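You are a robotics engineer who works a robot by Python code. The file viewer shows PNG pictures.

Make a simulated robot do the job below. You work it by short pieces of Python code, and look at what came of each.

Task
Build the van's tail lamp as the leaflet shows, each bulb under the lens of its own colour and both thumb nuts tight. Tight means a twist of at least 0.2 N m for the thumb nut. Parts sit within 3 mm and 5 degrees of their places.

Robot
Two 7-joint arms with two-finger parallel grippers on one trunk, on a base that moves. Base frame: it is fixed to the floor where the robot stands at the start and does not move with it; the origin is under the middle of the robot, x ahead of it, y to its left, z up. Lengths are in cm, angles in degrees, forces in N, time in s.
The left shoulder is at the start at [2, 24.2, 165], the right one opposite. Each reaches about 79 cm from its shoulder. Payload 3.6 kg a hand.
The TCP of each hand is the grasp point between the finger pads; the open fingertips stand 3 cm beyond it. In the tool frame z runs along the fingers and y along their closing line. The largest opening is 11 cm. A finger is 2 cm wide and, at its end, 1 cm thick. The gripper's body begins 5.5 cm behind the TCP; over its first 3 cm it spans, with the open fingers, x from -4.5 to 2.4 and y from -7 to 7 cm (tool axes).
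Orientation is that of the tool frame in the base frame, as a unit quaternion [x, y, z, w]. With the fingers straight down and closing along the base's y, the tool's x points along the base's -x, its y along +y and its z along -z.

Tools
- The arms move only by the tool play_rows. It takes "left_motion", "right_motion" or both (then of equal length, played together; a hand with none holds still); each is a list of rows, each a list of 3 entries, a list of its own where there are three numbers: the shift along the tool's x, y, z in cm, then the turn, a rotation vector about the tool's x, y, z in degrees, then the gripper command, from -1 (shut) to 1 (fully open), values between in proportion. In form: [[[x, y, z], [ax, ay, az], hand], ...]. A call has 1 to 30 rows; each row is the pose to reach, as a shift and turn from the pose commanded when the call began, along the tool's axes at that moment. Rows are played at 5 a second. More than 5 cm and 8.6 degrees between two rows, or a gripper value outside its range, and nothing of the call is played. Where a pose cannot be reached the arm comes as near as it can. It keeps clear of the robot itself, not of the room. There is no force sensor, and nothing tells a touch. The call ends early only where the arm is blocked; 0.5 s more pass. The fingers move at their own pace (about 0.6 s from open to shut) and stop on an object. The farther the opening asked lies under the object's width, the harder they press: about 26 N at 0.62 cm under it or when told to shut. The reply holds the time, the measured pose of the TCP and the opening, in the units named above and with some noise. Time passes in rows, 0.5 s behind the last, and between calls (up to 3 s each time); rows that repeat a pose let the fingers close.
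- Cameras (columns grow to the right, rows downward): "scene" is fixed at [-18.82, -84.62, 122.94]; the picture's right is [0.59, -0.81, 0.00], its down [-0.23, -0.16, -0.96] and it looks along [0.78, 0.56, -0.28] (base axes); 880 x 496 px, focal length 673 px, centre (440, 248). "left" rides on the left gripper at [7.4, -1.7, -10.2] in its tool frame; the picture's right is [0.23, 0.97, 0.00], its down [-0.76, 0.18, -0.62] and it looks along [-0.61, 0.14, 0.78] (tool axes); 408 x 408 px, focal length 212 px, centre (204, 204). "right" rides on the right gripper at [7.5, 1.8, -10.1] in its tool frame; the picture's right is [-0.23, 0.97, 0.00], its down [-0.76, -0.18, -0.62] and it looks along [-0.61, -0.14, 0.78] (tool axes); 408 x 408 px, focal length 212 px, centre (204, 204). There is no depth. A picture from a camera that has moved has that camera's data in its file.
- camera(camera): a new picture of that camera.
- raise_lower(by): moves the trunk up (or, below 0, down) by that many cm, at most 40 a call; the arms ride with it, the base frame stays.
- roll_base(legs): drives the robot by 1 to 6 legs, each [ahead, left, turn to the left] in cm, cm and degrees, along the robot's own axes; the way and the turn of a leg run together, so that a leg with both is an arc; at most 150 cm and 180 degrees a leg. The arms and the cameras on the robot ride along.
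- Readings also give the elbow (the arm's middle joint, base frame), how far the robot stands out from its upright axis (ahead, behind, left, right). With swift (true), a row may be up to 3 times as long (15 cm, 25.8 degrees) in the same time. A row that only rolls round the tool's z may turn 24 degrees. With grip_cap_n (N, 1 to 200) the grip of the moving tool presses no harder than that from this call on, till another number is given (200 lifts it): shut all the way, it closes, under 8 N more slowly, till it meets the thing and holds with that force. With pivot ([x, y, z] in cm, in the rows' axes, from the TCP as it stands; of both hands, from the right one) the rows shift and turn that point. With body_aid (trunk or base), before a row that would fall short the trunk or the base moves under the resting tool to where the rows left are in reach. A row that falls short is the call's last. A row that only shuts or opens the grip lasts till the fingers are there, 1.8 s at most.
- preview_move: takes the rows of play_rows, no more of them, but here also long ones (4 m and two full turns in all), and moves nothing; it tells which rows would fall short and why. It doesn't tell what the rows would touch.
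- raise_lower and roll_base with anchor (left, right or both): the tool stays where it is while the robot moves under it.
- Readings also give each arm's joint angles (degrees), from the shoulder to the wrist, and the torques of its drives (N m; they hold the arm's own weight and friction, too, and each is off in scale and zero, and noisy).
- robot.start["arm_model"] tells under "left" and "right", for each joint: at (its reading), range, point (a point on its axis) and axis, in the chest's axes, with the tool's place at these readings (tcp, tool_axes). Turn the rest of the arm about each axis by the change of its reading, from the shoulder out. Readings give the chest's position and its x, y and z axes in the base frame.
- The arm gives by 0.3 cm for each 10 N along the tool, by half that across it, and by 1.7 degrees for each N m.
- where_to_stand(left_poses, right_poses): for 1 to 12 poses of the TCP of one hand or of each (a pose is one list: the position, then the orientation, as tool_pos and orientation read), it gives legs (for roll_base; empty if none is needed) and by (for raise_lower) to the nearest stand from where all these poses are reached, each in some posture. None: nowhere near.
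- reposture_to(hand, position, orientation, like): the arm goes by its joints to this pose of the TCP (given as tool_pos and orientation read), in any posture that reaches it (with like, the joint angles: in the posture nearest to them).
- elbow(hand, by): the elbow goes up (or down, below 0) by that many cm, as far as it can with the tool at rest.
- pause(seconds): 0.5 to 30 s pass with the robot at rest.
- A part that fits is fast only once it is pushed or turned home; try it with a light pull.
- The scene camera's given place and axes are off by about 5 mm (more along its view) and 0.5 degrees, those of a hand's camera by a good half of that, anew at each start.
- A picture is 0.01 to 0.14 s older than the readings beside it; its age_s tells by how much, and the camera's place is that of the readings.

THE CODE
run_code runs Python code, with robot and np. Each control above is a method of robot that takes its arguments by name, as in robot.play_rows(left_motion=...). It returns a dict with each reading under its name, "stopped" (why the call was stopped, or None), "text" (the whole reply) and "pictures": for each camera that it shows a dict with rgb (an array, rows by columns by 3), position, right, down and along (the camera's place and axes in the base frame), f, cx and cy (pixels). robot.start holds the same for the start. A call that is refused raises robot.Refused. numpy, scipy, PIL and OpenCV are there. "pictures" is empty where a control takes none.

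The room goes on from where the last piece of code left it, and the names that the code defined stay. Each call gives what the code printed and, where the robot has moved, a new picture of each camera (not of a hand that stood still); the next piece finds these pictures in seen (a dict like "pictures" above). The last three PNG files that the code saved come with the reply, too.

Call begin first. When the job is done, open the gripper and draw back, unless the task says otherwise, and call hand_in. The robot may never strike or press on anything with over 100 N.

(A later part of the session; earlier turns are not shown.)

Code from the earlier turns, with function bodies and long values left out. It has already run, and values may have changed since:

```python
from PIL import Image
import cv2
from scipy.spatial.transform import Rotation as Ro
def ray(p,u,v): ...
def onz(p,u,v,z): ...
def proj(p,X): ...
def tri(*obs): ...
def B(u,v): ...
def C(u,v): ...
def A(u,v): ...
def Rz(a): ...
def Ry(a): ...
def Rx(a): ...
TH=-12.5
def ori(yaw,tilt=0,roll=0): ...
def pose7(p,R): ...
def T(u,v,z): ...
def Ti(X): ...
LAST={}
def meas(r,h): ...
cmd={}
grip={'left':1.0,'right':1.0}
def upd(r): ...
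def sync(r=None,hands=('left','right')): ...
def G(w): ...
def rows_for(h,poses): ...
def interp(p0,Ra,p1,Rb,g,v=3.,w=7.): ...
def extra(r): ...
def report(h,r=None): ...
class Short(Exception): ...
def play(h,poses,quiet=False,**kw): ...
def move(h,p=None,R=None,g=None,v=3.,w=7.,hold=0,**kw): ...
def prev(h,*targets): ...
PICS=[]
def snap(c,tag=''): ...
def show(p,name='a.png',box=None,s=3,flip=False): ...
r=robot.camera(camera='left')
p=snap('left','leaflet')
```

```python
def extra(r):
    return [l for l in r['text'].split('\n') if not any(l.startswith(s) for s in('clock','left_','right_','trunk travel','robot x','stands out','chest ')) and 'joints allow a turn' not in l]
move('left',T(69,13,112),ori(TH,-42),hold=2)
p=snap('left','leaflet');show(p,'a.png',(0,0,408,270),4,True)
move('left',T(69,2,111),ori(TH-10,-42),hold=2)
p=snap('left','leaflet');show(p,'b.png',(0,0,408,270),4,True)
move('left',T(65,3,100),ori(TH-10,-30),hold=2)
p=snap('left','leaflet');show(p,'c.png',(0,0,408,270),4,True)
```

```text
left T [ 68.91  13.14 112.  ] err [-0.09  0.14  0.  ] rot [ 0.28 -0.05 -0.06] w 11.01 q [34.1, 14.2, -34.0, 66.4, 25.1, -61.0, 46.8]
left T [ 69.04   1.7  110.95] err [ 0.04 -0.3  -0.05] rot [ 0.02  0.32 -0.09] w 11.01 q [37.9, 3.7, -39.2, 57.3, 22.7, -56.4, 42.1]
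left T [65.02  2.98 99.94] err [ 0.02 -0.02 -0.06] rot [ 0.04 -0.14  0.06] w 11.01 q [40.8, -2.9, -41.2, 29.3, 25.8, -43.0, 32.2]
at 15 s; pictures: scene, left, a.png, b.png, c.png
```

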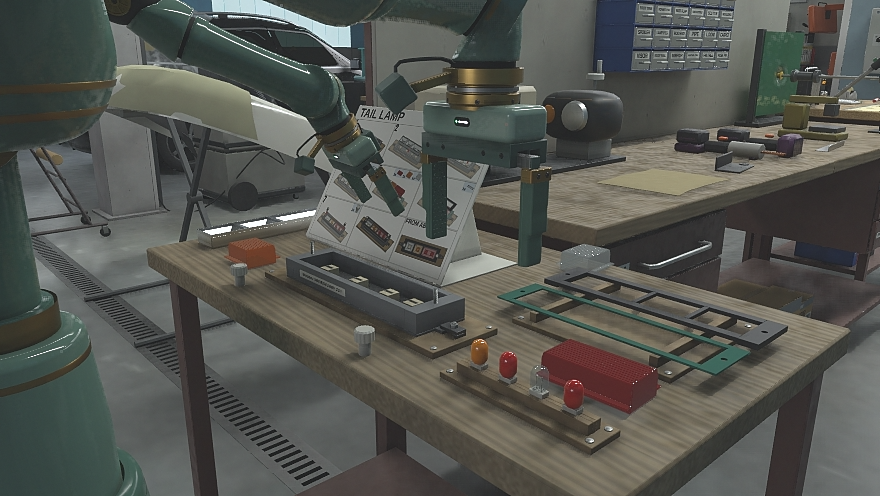

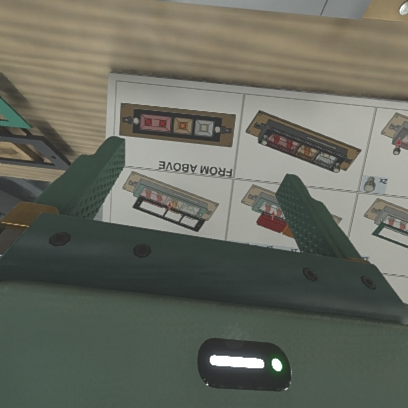

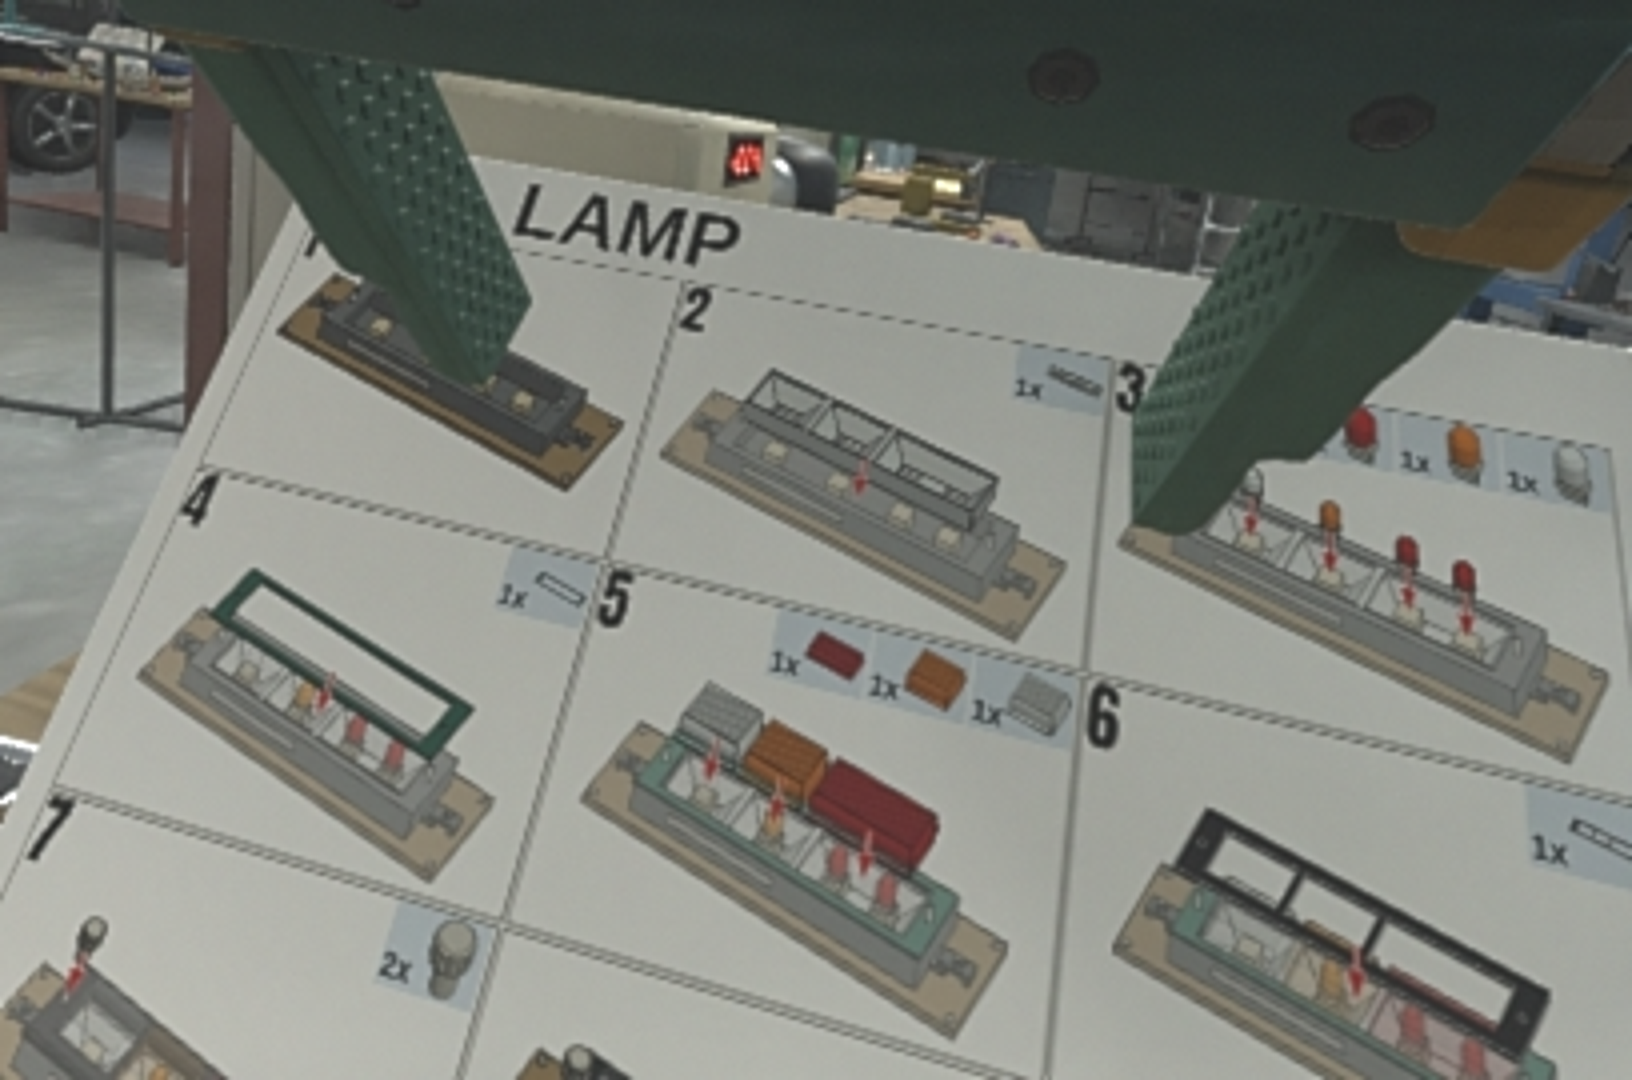

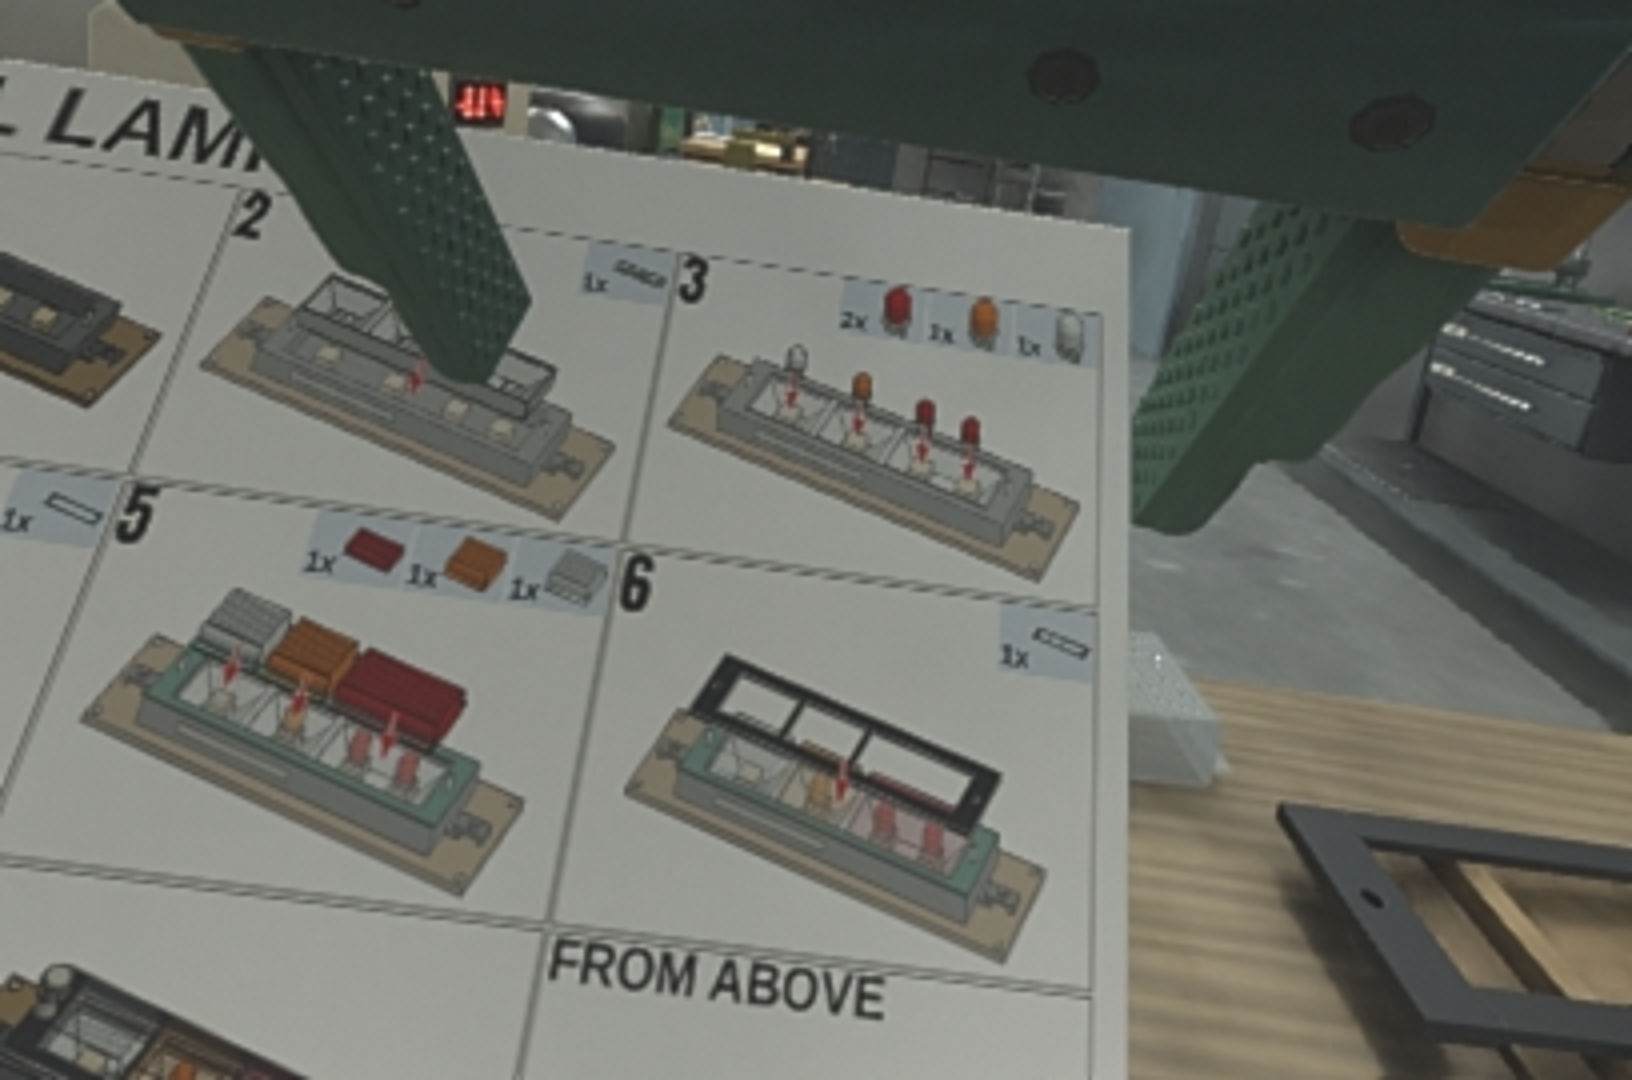

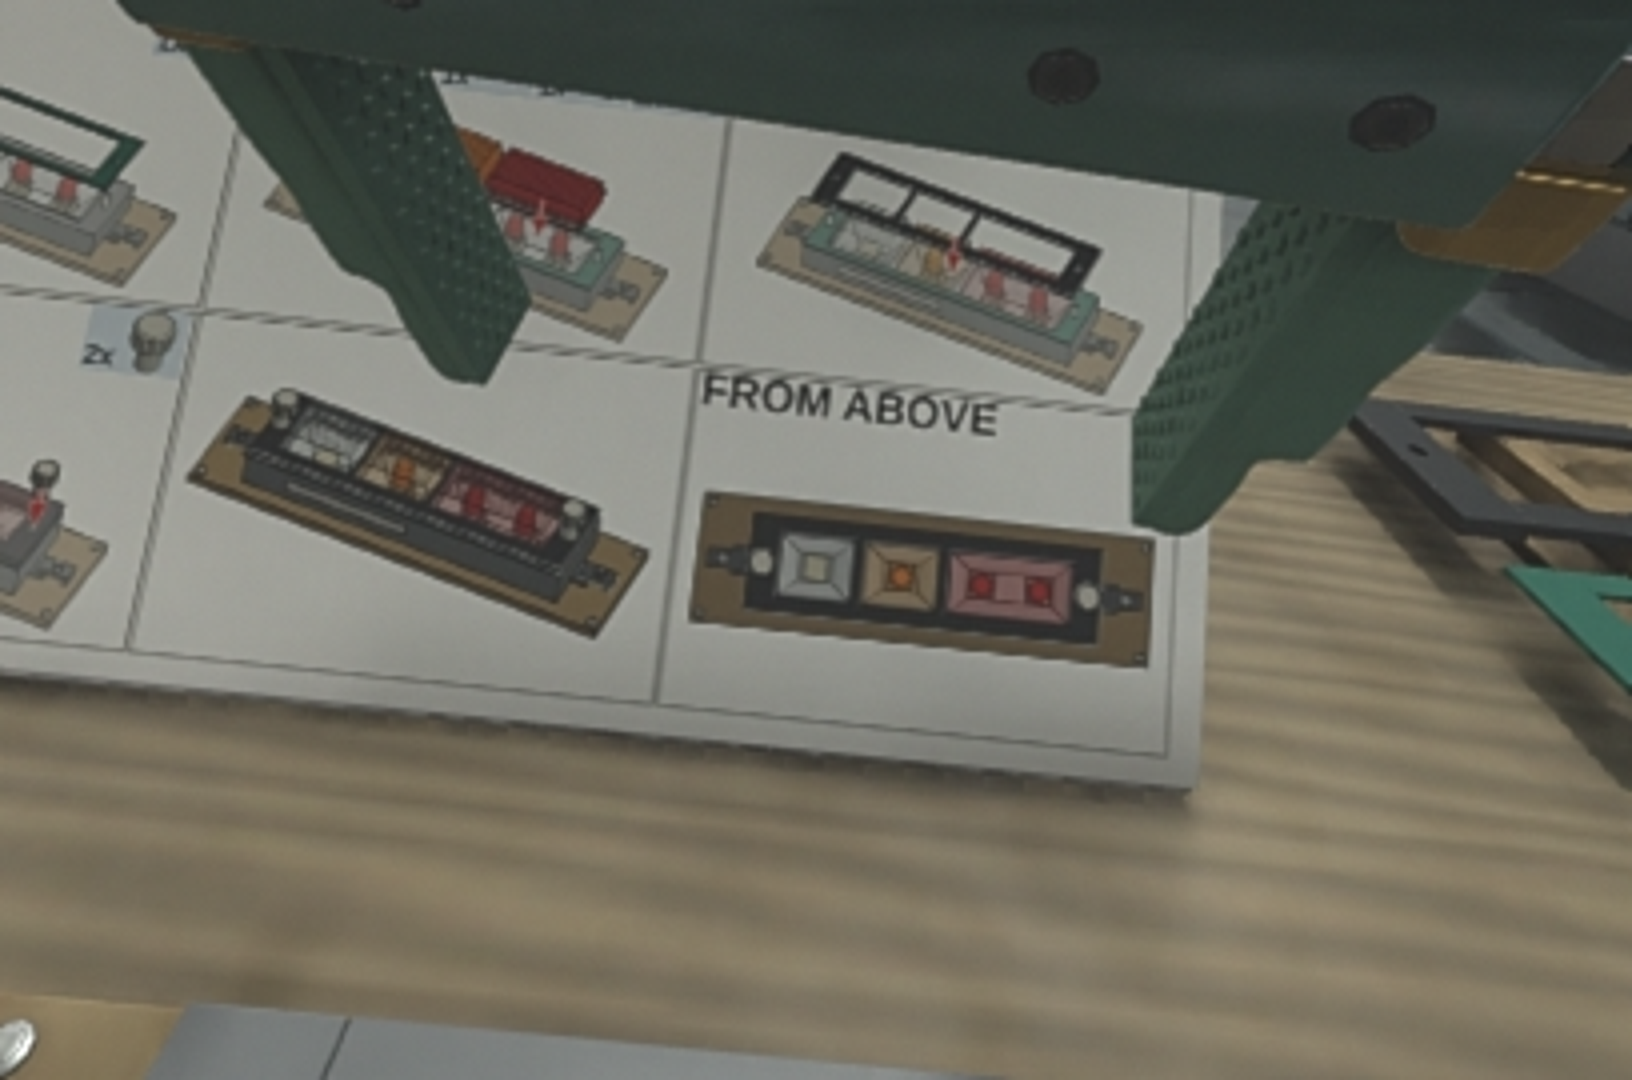

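```python
move('left',T(55,0,104),ori(TH),hold=2)
def camR(p): return np.stack([p['right'],p['down'],p['along']],1)
for i in range(5):
    r=upd(robot.pause(seconds=0.5));pp,RR=meas(r,'left')
    for j in range(2):
        p=robot.camera(camera='left')['pictures']['left']
        print(r['left_tool_pos'],r['left_orientation'],p['position'],np.round(p['along'],4).tolist(),RR.T@(p['position']-pp),r['left_joint angles'])
p=snap('left','hous');show(p,'a.png',(0,0,408,270),4,True)
```

```text
left T [ 54.96  -0.02 104.08] err [-0.04 -0.02  0.08] rot [ 0.04 -0.34 -0.24] w 11.01 q [33.7, -6.1, -29.5, 52.4, 42.8, -102.0, 58.5]
[53.65, -11.9, 104.09] [0.111, 0.994, 0.001, 0.002] [ 46.26 -12.24 114.05] [0.6253, 0.0043, -0.7804] [ 7.1  -1.94 -9.99] [33.8, -6.1, -29.4, 52.3, 42.9, -102.1, 58.5]
[53.65, -11.9, 104.09] [0.111, 0.994, 0.001, 0.002] [ 46.26 -12.24 114.05] [0.6253, 0.0043, -0.7804] [ 7.1  -1.94 -9.99] [33.8, -6.1, -29.4, 52.3, 42.9, -102.1, 58.5]
[53.65, -11.9, 104.09] [0.111, 0.994, 0.001, 0.002] [ 46.26 -12.25 114.05] [0.6253, 0.0042, -0.7803] [ 7.09 -1.95 -9.99] [33.8, -6.1, -29.4, 52.3, 42.9, -102.1, 58.5]
[53.65, -11.9, 104.09] [0.111, 0.994, 0.001, 0.002] [ 46.26 -12.25 114.05] [0.6253, 0.0042, -0.7803] [ 7.09 -1.95 -9.99] [33.8, -6.1, -29.4, 52.3, 42.9, -102.1, 58.5]
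[53.65, -11.89, 104.08] [0.111, 0.994, 0.001, 0.002] [ 46.26 -12.24 114.05] [0.6253, 0.0042, -0.7804] [  7.09  -1.95 -10.  ] [33.8, -6.1, -29.4, 52.3, 42.9, -102.1, 58.5]
[53.65, -11.89, 104.08] [0.111, 0.994, 0.001, 0.002] [ 46.26 -12.24 114.05] [0.6253, 0.0042, -0.7804] [  7.09  -1.95 -10.  ] [33.8, -6.1, -29.4, 52.3, 42.9, -102.1, 58.5]
[53.65, -11.89, 104.08] [0.111, 0.994, 0.001, 0.002] [ 46.26 -12.24 114.04] [0.6253, 0.0043, -0.7804] [ 7.09 -1.95 -9.99] [33.8, -6.1, -29.4, 52.3, 42.9, -102.1, 58.5]
[53.65, -11.89, 104.08] [0.111, 0.994, 0.001, 0.002] [ 46.26 -12.24 114.04] [0.6253, 0.0043, -0.7804] [ 7.09 -1.95 -9.99] [33.8, -6.1, -29.4, 52.3, 42.9, -102.1, 58.5]
[53.66, -11.89, 104.08] [0.111, 0.994, 0.001, 0.002] [ 46.26 -12.24 114.05] [0.6253, 0.0043, -0.7804] [  7.1   -1.95 -10.  ] [33.8, -6.1, -29.4, 52.3, 42.9, -102.1, 58.5]
[53.66, -11.89, 104.08] [0.111, 0.994, 0.001, 0.002] [ 46.26 -12.24 114.05] [0.6253, 0.0043, -0.7804] [  7.1   -1.95 -10.  ] [33.8, -6.1, -29.4, 52.3, 42.9, -102.1, 58.5]
at 19 s; pictures: scene, left, a.png
```

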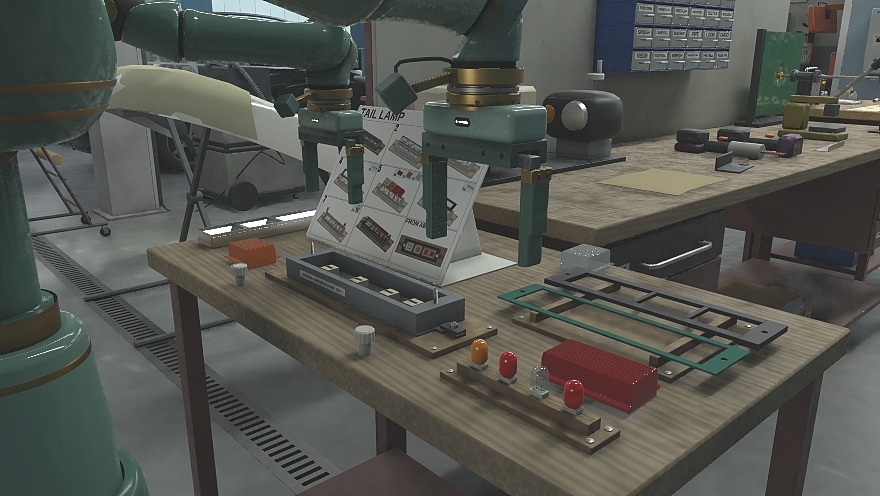

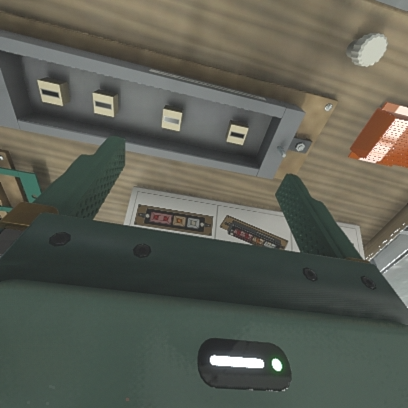

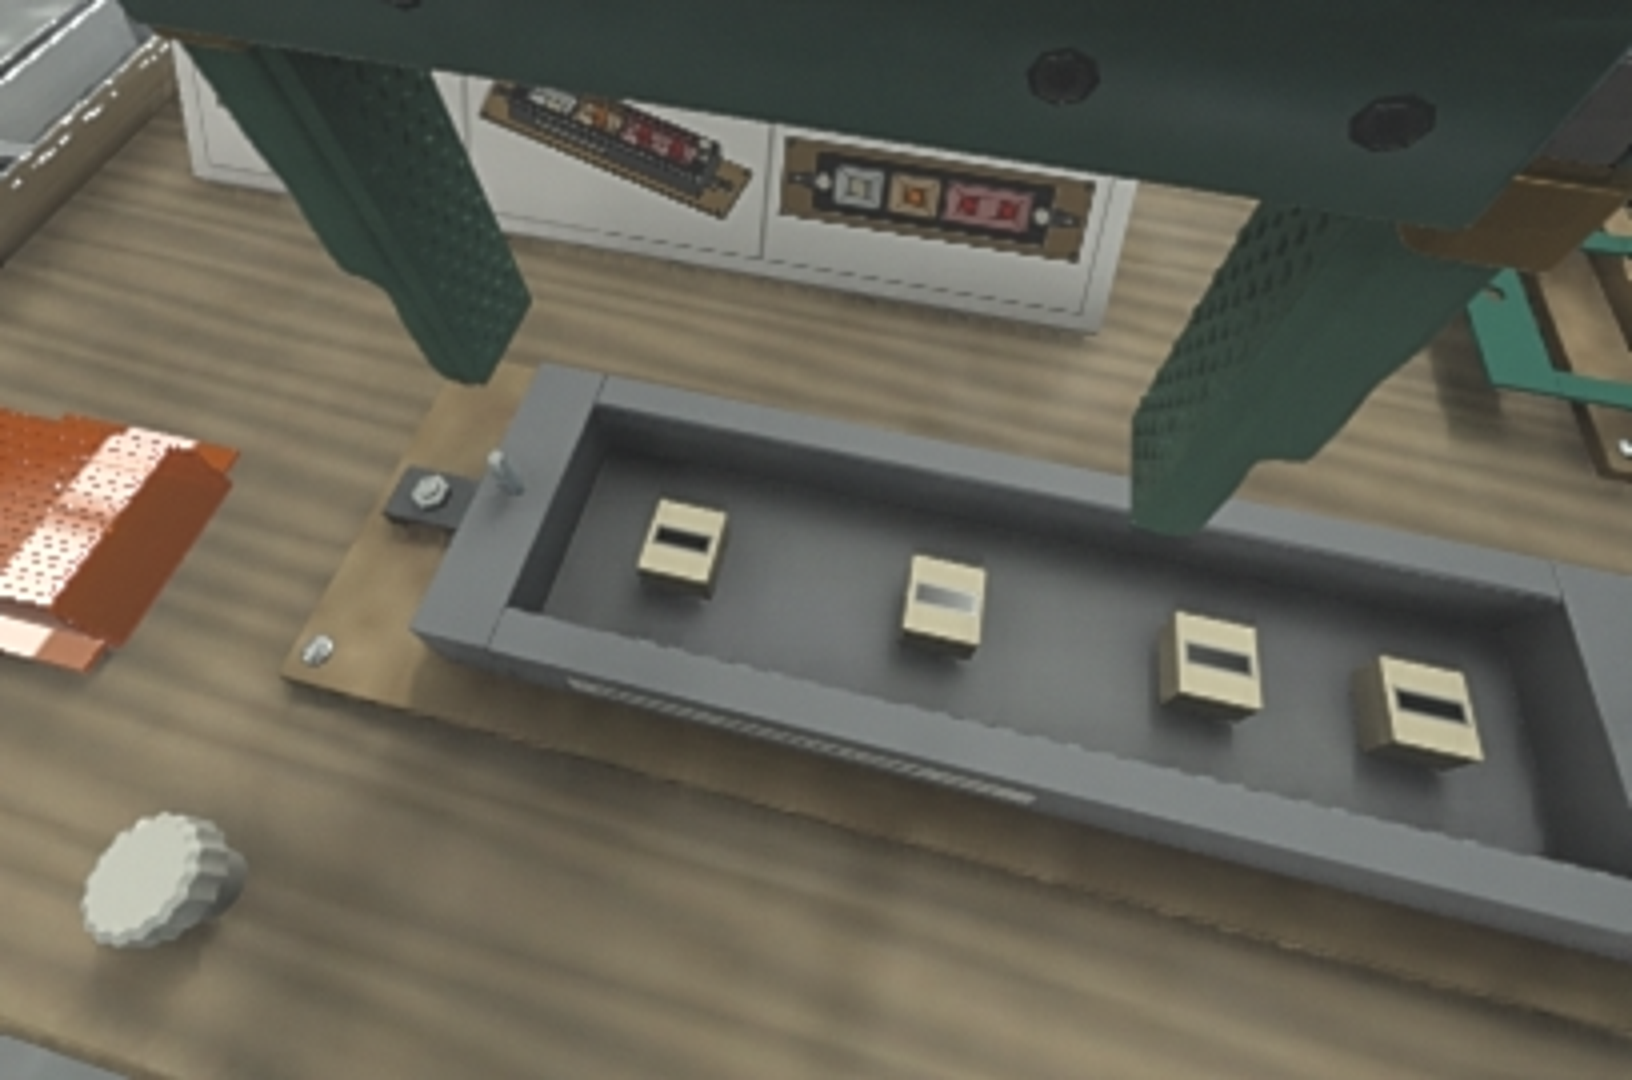

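```python
def snap(c,tag=''):
    r=robot.camera(camera=c);p=r['pictures'][c]
    p=dict(p);p['cam']=c;p['tag']=tag
    if c!='scene':
        p['tool']=meas(LAST,c);p['w']=LAST[c+'_gripper_width'];p['q']=LAST[c+'_joint angles'];p['cmd']=cmd[c]
        p['chest']=(np.array(LAST['chest position']),np.array(LAST['chest axes']))
    PICS.append(p);p['i']=len(PICS)-1
    return p
def camR(p): return np.stack([p['right'],p['down'],p['along']],1)
def montage(ps,name='a.png',cols=3,box=(0,0,408,270),s=1.5,flip=False):
    ims=[]
    for p in ps:
        im=p['rgb'] if isinstance(p,dict) else p
        if box: im=im[box[1]:box[3],box[0]:box[2]]
        im=cv2.resize(np.ascontiguousarray(im),None,fx=s,fy=s,interpolation=cv2.INTER_CUBIC)
        ims.append(im[::-1,::-1] if flip else im)
    while len(ims)%cols: ims.append(np.zeros_like(ims[0]))
    Image.fromarray(np.vstack([np.hstack(ims[i:i+cols]) for i in range(0,len(ims),cols)])).save(name)
V=[]
for (u,v,z,yaw,tilt) in [(57,-6,102,-15,0),(57,-8,101,-45,0),(56,-8,101,-80,0),(56,0,101,-100,0),(56,2,104,-60,0),(57,4,99,-20,0),(57,4,101,20,0),(56,8,102,50,0),(57,0,108,0,-12)]:
    move('left',T(u,v,z),ori(TH+yaw,tilt),hold=3)
    p=snap('left','hous');V.append(p)
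    for nm in('tool','cmd'):
        pp,RR=p[nm];print('   ',nm,RR.T@(p['position']-pp),np.round(RR.T@p['along'],4).tolist())
montage(V)
```

```text
!! None ['left hand out of reach, approached as far as the arm can: row 3 (row 3: the arm is stretched; short by 1.3 cm and 3.0 degrees)']
left T [ 56.64  -4.84 102.34] err [-0.36  1.16  0.34] rot [ 0.34 -0.12  2.68] w 11.01 q [52.6, -19.2, -35.6, 8.6, 40.1, -74.3, 35.8]
Traceback (most recent call last):
  File "code10", line 22, in <module>
    move('left',T(u,v,z),ori(TH+yaw,tilt),hold=3)
    ~~~~^^^^^^^^^^^^^^^^^^^^^^^^^^^^^^^^^^^^^^^^^
  File "code6", line 44, in move
    return play(h,ps,**kw)
  File "code6", line 36, in play
    print('!!',r['stopped'],ex);report(h);sync(r,[h]);raise Short()
                                                      ^^^^^^^^^^^^^
Short
at 20 s; pictures: scene, left
```

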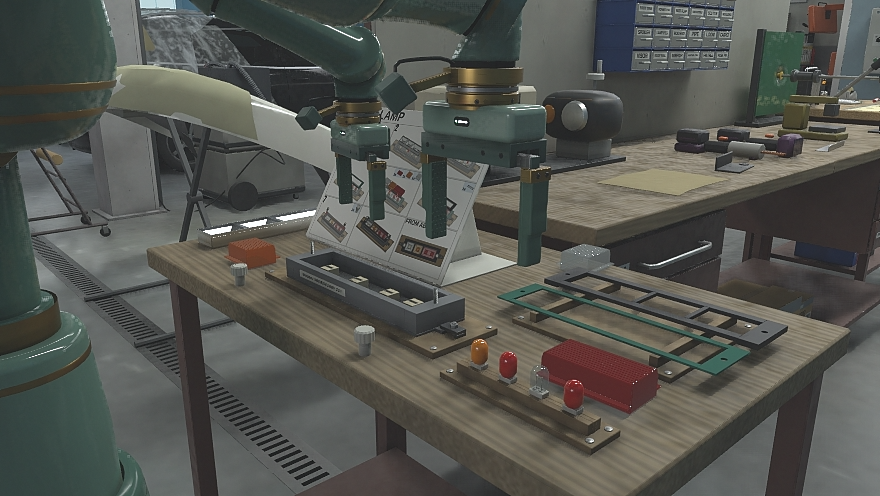

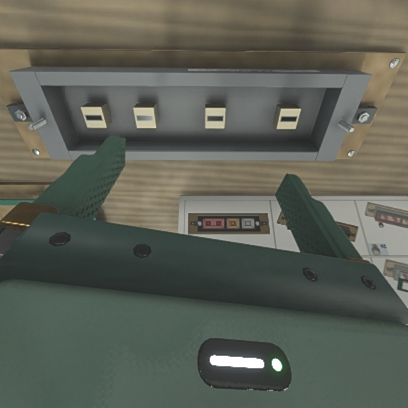

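```python
move('left',T(52,8,113),ori(TH))
move('right',T(48,-45,113),ori(TH))
r=upd(robot.raise_lower(by=-9));print(extra(r));sync(r)
move('left',T(52,8,113),ori(TH))
move('right',T(48,-45,113),ori(TH))
r=upd(robot.raise_lower(by=-9));print(extra(r));sync(r)
r=upd(robot.roll_base(legs=[[4,0,0]]));print(r['text']);sync(r)
```

```text
left T [ 51.89   8.07 112.87] err [-0.11  0.07 -0.13] rot [-0.22 -0.14 -0.13] w 11.01 q [24.8, 4.0, -21.4, 86.9, 65.9, -138.6, 75.0]
right T [ 47.97 -44.96 112.8 ] err [-0.03  0.04 -0.2 ] rot [-0.01  0.11 -0.13] w 11.03 q [18.3, 43.7, -21.8, 93.7, 85.9, -116.9, 57.5]
[]
left T [ 52.07   8.19 112.97] err [ 0.07  0.19 -0.03] rot [ 0.01 -0.11 -0.24] w 11.01 q [37.7, 16.2, -34.8, 97.4, 107.8, -161.1, 112.2]
right T [ 47.97 -44.85 112.94] err [-0.03  0.15 -0.06] rot [-0.01  0.11 -0.13] w 11.03 q [38.3, 62.2, -44.1, 103.9, 105.0, -112.5, 68.7]
[]
clock: 30.1
left_tool_pos: [56.73, -4.21, 103.85]
left_orientation: [0.11, 0.994, 0.0, -0.003]
left_gripper_width: 11.01
left_joint angles: [67.2, 34.5, -77.6, 99.5, 105.6, -110.9, 98.4]
left_joint torques: [13.25, -0.68, 6.62, 1.56, 0.08, -0.14, -0.05]
left_elbow: [46.6, 22.81, 123.41]
right_tool_pos: [41.38, -55.14, 103.81]
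right_orientation: [0.11, 0.994, 0.001, -0.002]
right_gripper_width: 11.03
right_joint angles: [47.8, 67.1, -56.6, 106.2, 105.2, -104.4, 67.5]
right_joint torques: [10.74, 6.57, 9.16, 1.83, 0.07, -0.11, -0.04]
right_elbow: [13.58, -63.62, 125.81]
trunk travel left (down, up): [-46.0, 30.3]
robot x, y, heading: [10.13, -9.28, -12.5]
stands out: [50.0, 29.6, 46.4, 59.3]
chest position: [11.92, -9.78, 134.72]
chest axes: [[0.9752, -0.217, -0.0447], [0.2172, 0.9761, 0.0001], [0.0436, -0.0098, 0.999]]
at 30 s; pictures: scene, right, left
```

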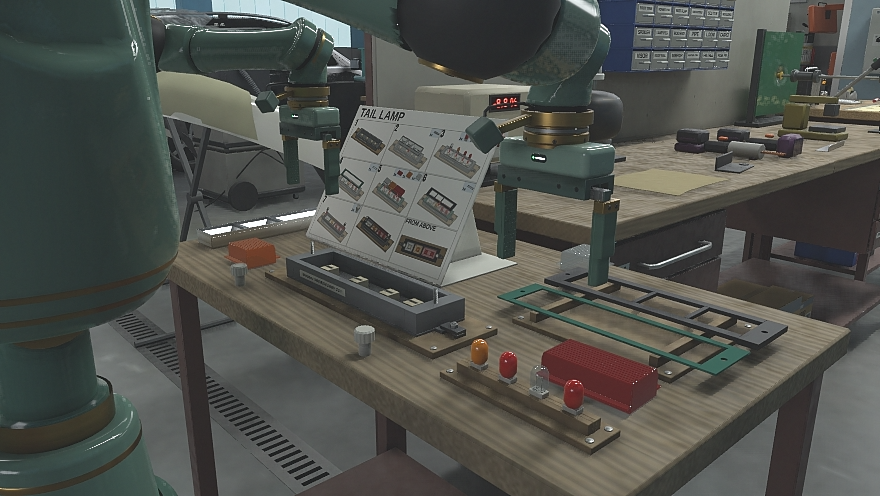

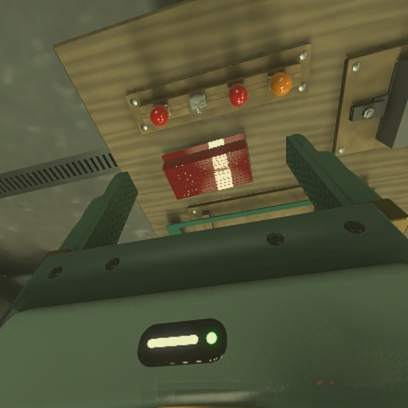

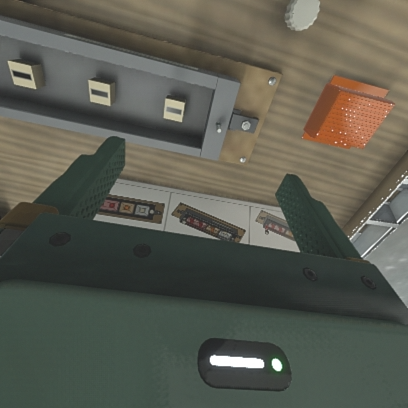

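```python
V=[]
for (u,v,z,yaw,tilt) in [(57,-6,102,-13,0),(57,-9,101,-45,0),(56,-10,101,-80,0),(56,0,101,-100,0),(56,2,104,-60,0),(57,4,99,-20,0),(57,4,101,20,0),(56,8,102,50,0),(57,0,108,0,-12)]:
    move('left',T(u,v,z),ori(TH+yaw,tilt),hold=3)
    p=snap('left','hous');V.append(p)
    for nm in('tool','cmd'):
        pp,RR=p[nm];print('   ',nm,RR.T@(p['position']-pp),np.round(RR.T@p['along'],4).tolist())
montage(V)
```

```text
left T [ 56.82  -6.21 102.29] err [-0.18 -0.21  0.29] rot [-0.12 -0.11 -0.04] w 11.01 q [68.1, 10.4, -81.2, 81.8, 101.0, -109.9, 92.1]
    tool [ 7.3  -1.87 -9.96] [-0.6071, 0.144, 0.7815]
    cmd [  7.46  -2.09 -10.24] [-0.609, 0.1424, 0.7803]
left T [ 56.83  -9.01 101.09] err [-0.17 -0.01  0.09] rot [-0.14 -0.08 -0.24] w 11.01 q [65.2, 4.6, -78.6, 75.8, 97.7, -111.0, 59.0]
    tool [  7.23  -1.84 -10.24] [-0.6079, 0.1425, 0.7811]
    cmd [  7.38  -1.93 -10.31] [-0.6106, 0.1393, 0.7796]
left T [ 55.79 -10.2  101.2 ] err [-0.21 -0.2   0.2 ] rot [ 0.25 -0.03 -0.09] w 11.01 q [64.3, 3.2, -78.3, 76.6, 97.3, -113.0, 26.9]
    tool [  7.39  -1.59 -10.12] [-0.6071, 0.1423, 0.7819]
    cmd [  7.19  -1.83 -10.35] [-0.604, 0.1424, 0.7843]
left T [ 55.91  -0.11 101.13] err [-0.09 -0.11  0.13] rot [-0.09  0.24  0.07] w 11.01 q [62.0, 20.5, -75.6, 91.2, 99.4, -113.8, 3.9]
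    tool [  7.45  -1.77 -10.12] [-0.6064, 0.1423, 0.7823]
    cmd [  7.35  -1.81 -10.24] [-0.608, 0.14, 0.7815]
left T [ 55.77   1.99 104.17] err [-0.23 -0.01  0.17] rot [-0.2  -0.16 -0.09] w 11.01 q [67.1, 25.1, -77.6, 96.2, 105.0, -114.0, 45.5]
    tool [  7.3   -1.78 -10.1 ] [-0.6071, 0.1418, 0.7819]
    cmd [  7.45  -1.98 -10.24] [-0.6108, 0.1414, 0.7791]
left T [56.86  4.03 99.14] err [-0.14  0.03  0.14] rot [-0.1   0.24 -0.02] w 11.01 q [62.9, 26.0, -78.8, 90.5, 97.7, -106.4, 76.2]
    tool [  7.46  -1.87 -10.18] [-0.6071, 0.1431, 0.7817]
    cmd [  7.56  -1.85 -10.35] [-0.6046, 0.1405, 0.7841]
left T [ 56.74   4.   101.21] err [-0.26 -0.    0.21] rot [-0.03  0.11 -0.05] w 11.01 q [67.2, 27.0, -81.6, 92.7, 101.2, -106.1, 118.1]
    tool [  7.23  -2.02 -10.09] [-0.6068, 0.1413, 0.7822]
    cmd [  7.46  -1.93 -10.31] [-0.6054, 0.1409, 0.7834]
left T [ 55.76   7.93 102.12] err [-0.24 -0.07  0.12] rot [-0.16  0.04 -0.3 ] w 11.01 q [67.9, 34.7, -81.9, 99.0, 102.5, -105.1, 146.5]
    tool [  7.33  -1.79 -10.17] [-0.6068, 0.142, 0.782]
    cmd [  7.52  -1.6  -10.31] [-0.6056, 0.1378, 0.7837]
left T [ 56.81  -0.06 108.2 ] err [-0.19 -0.06  0.2 ] rot [-0.3  -0.04  0.  ] w 11.01 q [73.4, 24.5, -81.5, 103.4, 97.8, -111.3, 112.6]
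    tool [  7.37  -1.79 -10.11] [-0.6062, 0.1417, 0.7825]
    cmd [  7.52  -1.8  -10.35] [-0.6066, 0.1384, 0.7828]
at 47 s; pictures: scene, left, a.png
```

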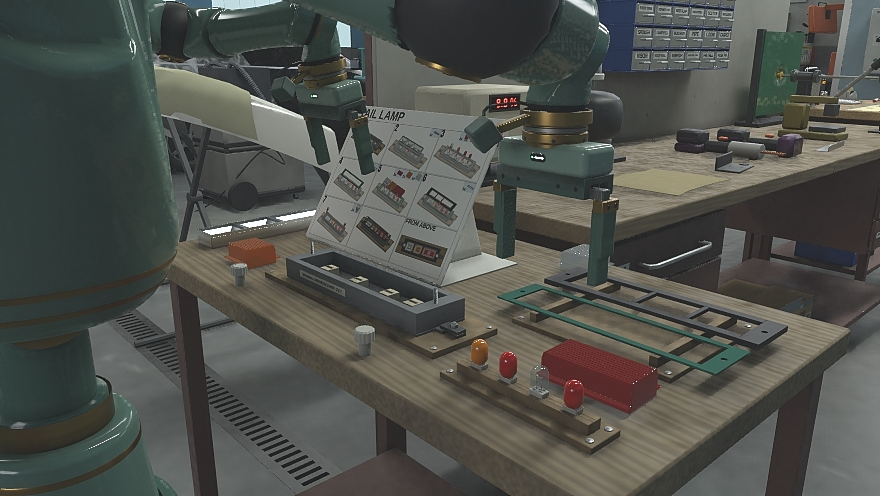

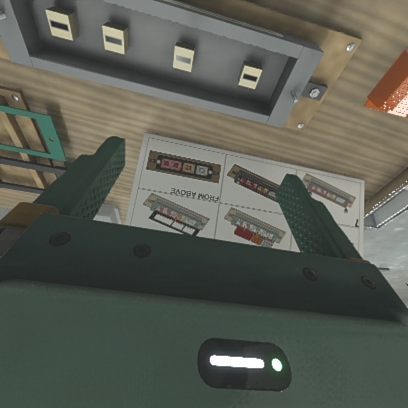

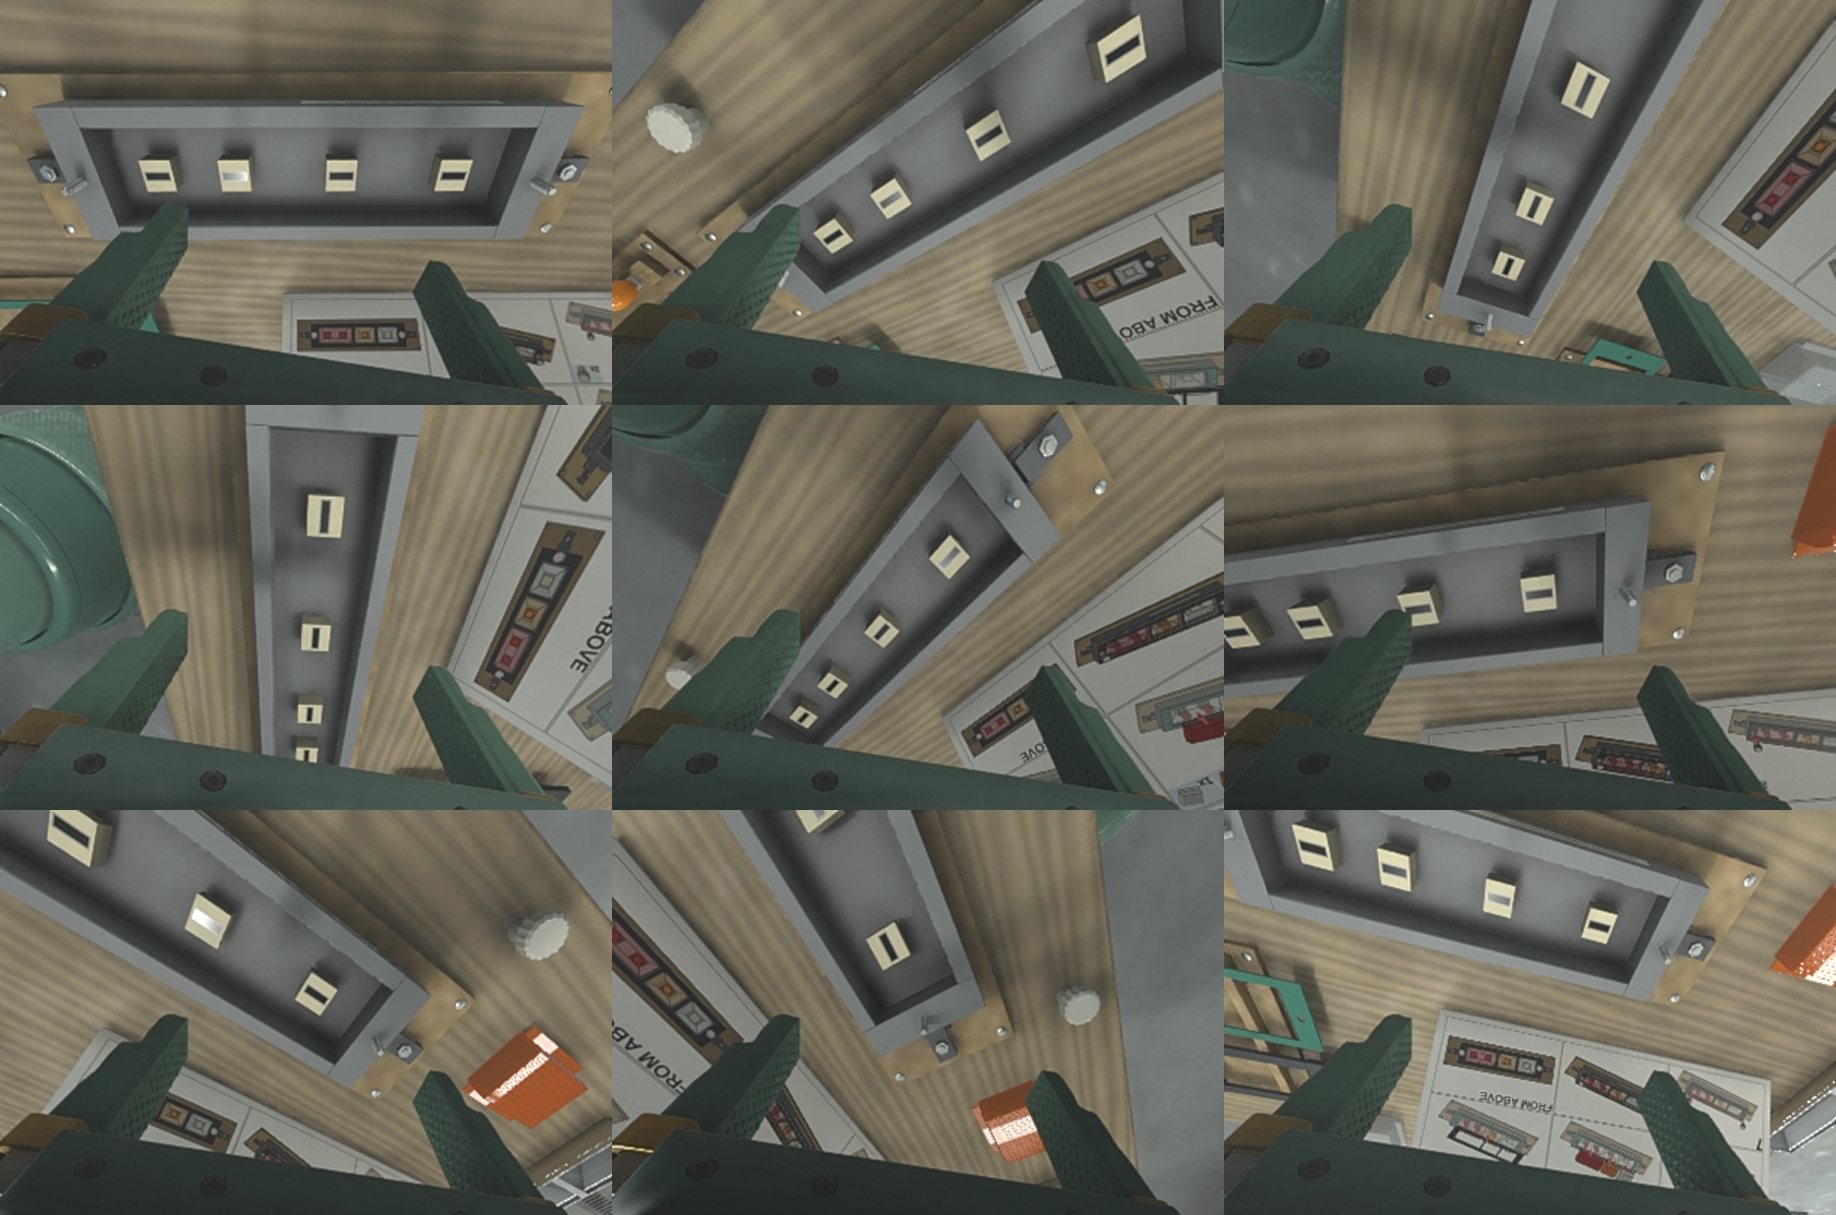

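```python
move('left',T(54,26,104),ori(TH),hold=3);p1=snap('left','amber')
move('left',T(58,43,106),ori(TH),hold=3);p2=snap('left','refl')
VR=[]
for (u,v,z,yaw,tilt) in [(57,-22,104,0,0),(57,-7,102,13,0),(57,-4,101,45,0),(56,-4,101,80,0),(56,-14,101,100,0),(56,-16,104,60,0),(57,-18,99,20,0),(57,-18,101,-20,0),(56,-22,102,-50,0),(57,-14,108,0,-12)]:
    move('right',T(u,v,z),ori(TH+yaw,tilt),hold=3)
    p=snap('right','hous');VR.append(p)
    for nm in('tool','cmd'):
        pp,RR=p[nm];print('   ',nm,RR.T@(p['position']-pp),np.round(RR.T@p['along'],4).tolist())
montage(VR+[p1,p2])
```

```text
left T [ 53.72  25.96 104.21] err [-0.28 -0.04  0.21] rot [ 0.1   0.13 -0.13] w 11.01 q [62.7, 61.8, -73.2, 105.9, 105.7, -101.8, 74.4]
left T [ 57.87  43.06 106.27] err [-0.13  0.06  0.27] rot [ 0.11  0.01 -0.13] w 11.01 q [63.5, 66.6, -66.3, 77.8, 111.4, -101.9, 40.9]
right T [ 56.67 -22.01 104.16] err [-0.33 -0.01  0.16] rot [-0.01  0.11 -0.13] w 11.03 q [61.4, 32.4, -69.4, 98.3, 104.8, -118.3, 99.8]
    tool [ 7.58  1.69 -9.97] [-0.6077, -0.1409, 0.7816]
    cmd [  7.89   1.7  -10.14] [-0.6058, -0.1425, 0.7828]
right T [ 56.61  -6.95 102.16] err [-0.39  0.05  0.16] rot [ 0.03 -0.11 -0.04] w 11.03 q [62.8, 7.7, -73.7, 80.8, 98.5, -117.7, 93.8]
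    tool [  7.45   1.68 -10.07] [-0.6061, -0.1412, 0.7826]
    cmd [  7.84   1.82 -10.22] [-0.6076, -0.1416, 0.7814]
right T [ 56.52  -4.03 101.01] err [-0.48 -0.03  0.01] rot [ 0.16 -0.05  0.13] w 11.03 q [61.6, 2.0, -73.2, 74.4, 95.1, -116.4, 60.0]
    tool [  7.41   1.73 -10.04] [-0.6053, -0.1417, 0.7833]
    cmd [  7.8    2.02 -10.03] [-0.6075, -0.1392, 0.782]
right T [ 55.61  -3.96 101.11] err [-0.39  0.04  0.11] rot [-0.08 -0.24  0.07] w 11.03 q [60.7, 2.8, -73.3, 77.5, 95.1, -117.8, 27.6]
    tool [ 7.63  1.86 -9.88] [-0.6077, -0.1405, 0.7816]
    cmd [ 7.65  2.28 -9.99] [-0.6075, -0.1432, 0.7813]
right T [ 55.62 -14.07 100.99] err [-0.38 -0.07 -0.01] rot [-0.22 -0.13  0.23] w 11.03 q [57.4, 19.2, -69.5, 91.7, 98.1, -120.4, 5.2]
    tool [  7.64   1.62 -10.21] [-0.6085, -0.1416, 0.7809]
    cmd [  7.61   1.98 -10.23] [-0.6058, -0.1403, 0.7832]
right T [ 55.69 -16.06 104.08] err [-0.31 -0.06  0.08] rot [-0.37 -0.27 -0.11] w 11.03 q [62.5, 23.7, -71.9, 96.2, 104.3, -120.7, 47.7]
    tool [ 7.45  1.91 -9.97] [-0.6075, -0.1403, 0.7819]
    cmd [  7.62   2.24 -10.06] [-0.6047, -0.1471, 0.7828]
right T [ 56.69 -17.97  99.04] err [-0.31  0.03  0.04] rot [-0.14  0.08  0.07] w 11.03 q [57.7, 25.1, -72.1, 91.0, 95.5, -112.1, 77.0]
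    tool [  7.65   1.77 -10.15] [-0.6081, -0.1419, 0.7812]
    cmd [  7.91   1.92 -10.2 ] [-0.6066, -0.1427, 0.7822]
right T [ 56.69 -18.01 101.08] err [-0.31 -0.01  0.08] rot [-0.11  0.01  0.23] w 11.03 q [62.0, 26.1, -75.0, 93.0, 99.6, -112.3, 119.3]
    tool [  7.49   1.77 -10.14] [-0.6064, -0.1414, 0.7825]
    cmd [  7.79   1.64 -10.21] [-0.6074, -0.1404, 0.7819]
right T [ 55.71 -22.07 102.16] err [-0.29 -0.07  0.16] rot [ 0.03 -0.25  0.08] w 11.03 q [62.7, 34.0, -75.1, 99.7, 101.5, -111.4, 148.3]
    tool [ 7.54  1.6  -9.99] [-0.6092, -0.1415, 0.7802]
    cmd [  7.71   1.28 -10.14] [-0.6113, -0.1377, 0.7793]
right T [ 56.56 -13.95 108.15] err [-0.44  0.05  0.15] rot [-0.17 -0.15  0.01] w 11.03 q [68.0, 23.3, -75.0, 104.0, 97.6, -119.0, 114.5]
    tool [ 7.57  1.73 -9.96] [-0.6067, -0.1416, 0.7822]
    cmd [  7.99   1.81 -10.17] [-0.6088, -0.1435, 0.7801]
at 71 s; pictures: scene, right, left, a.png
```

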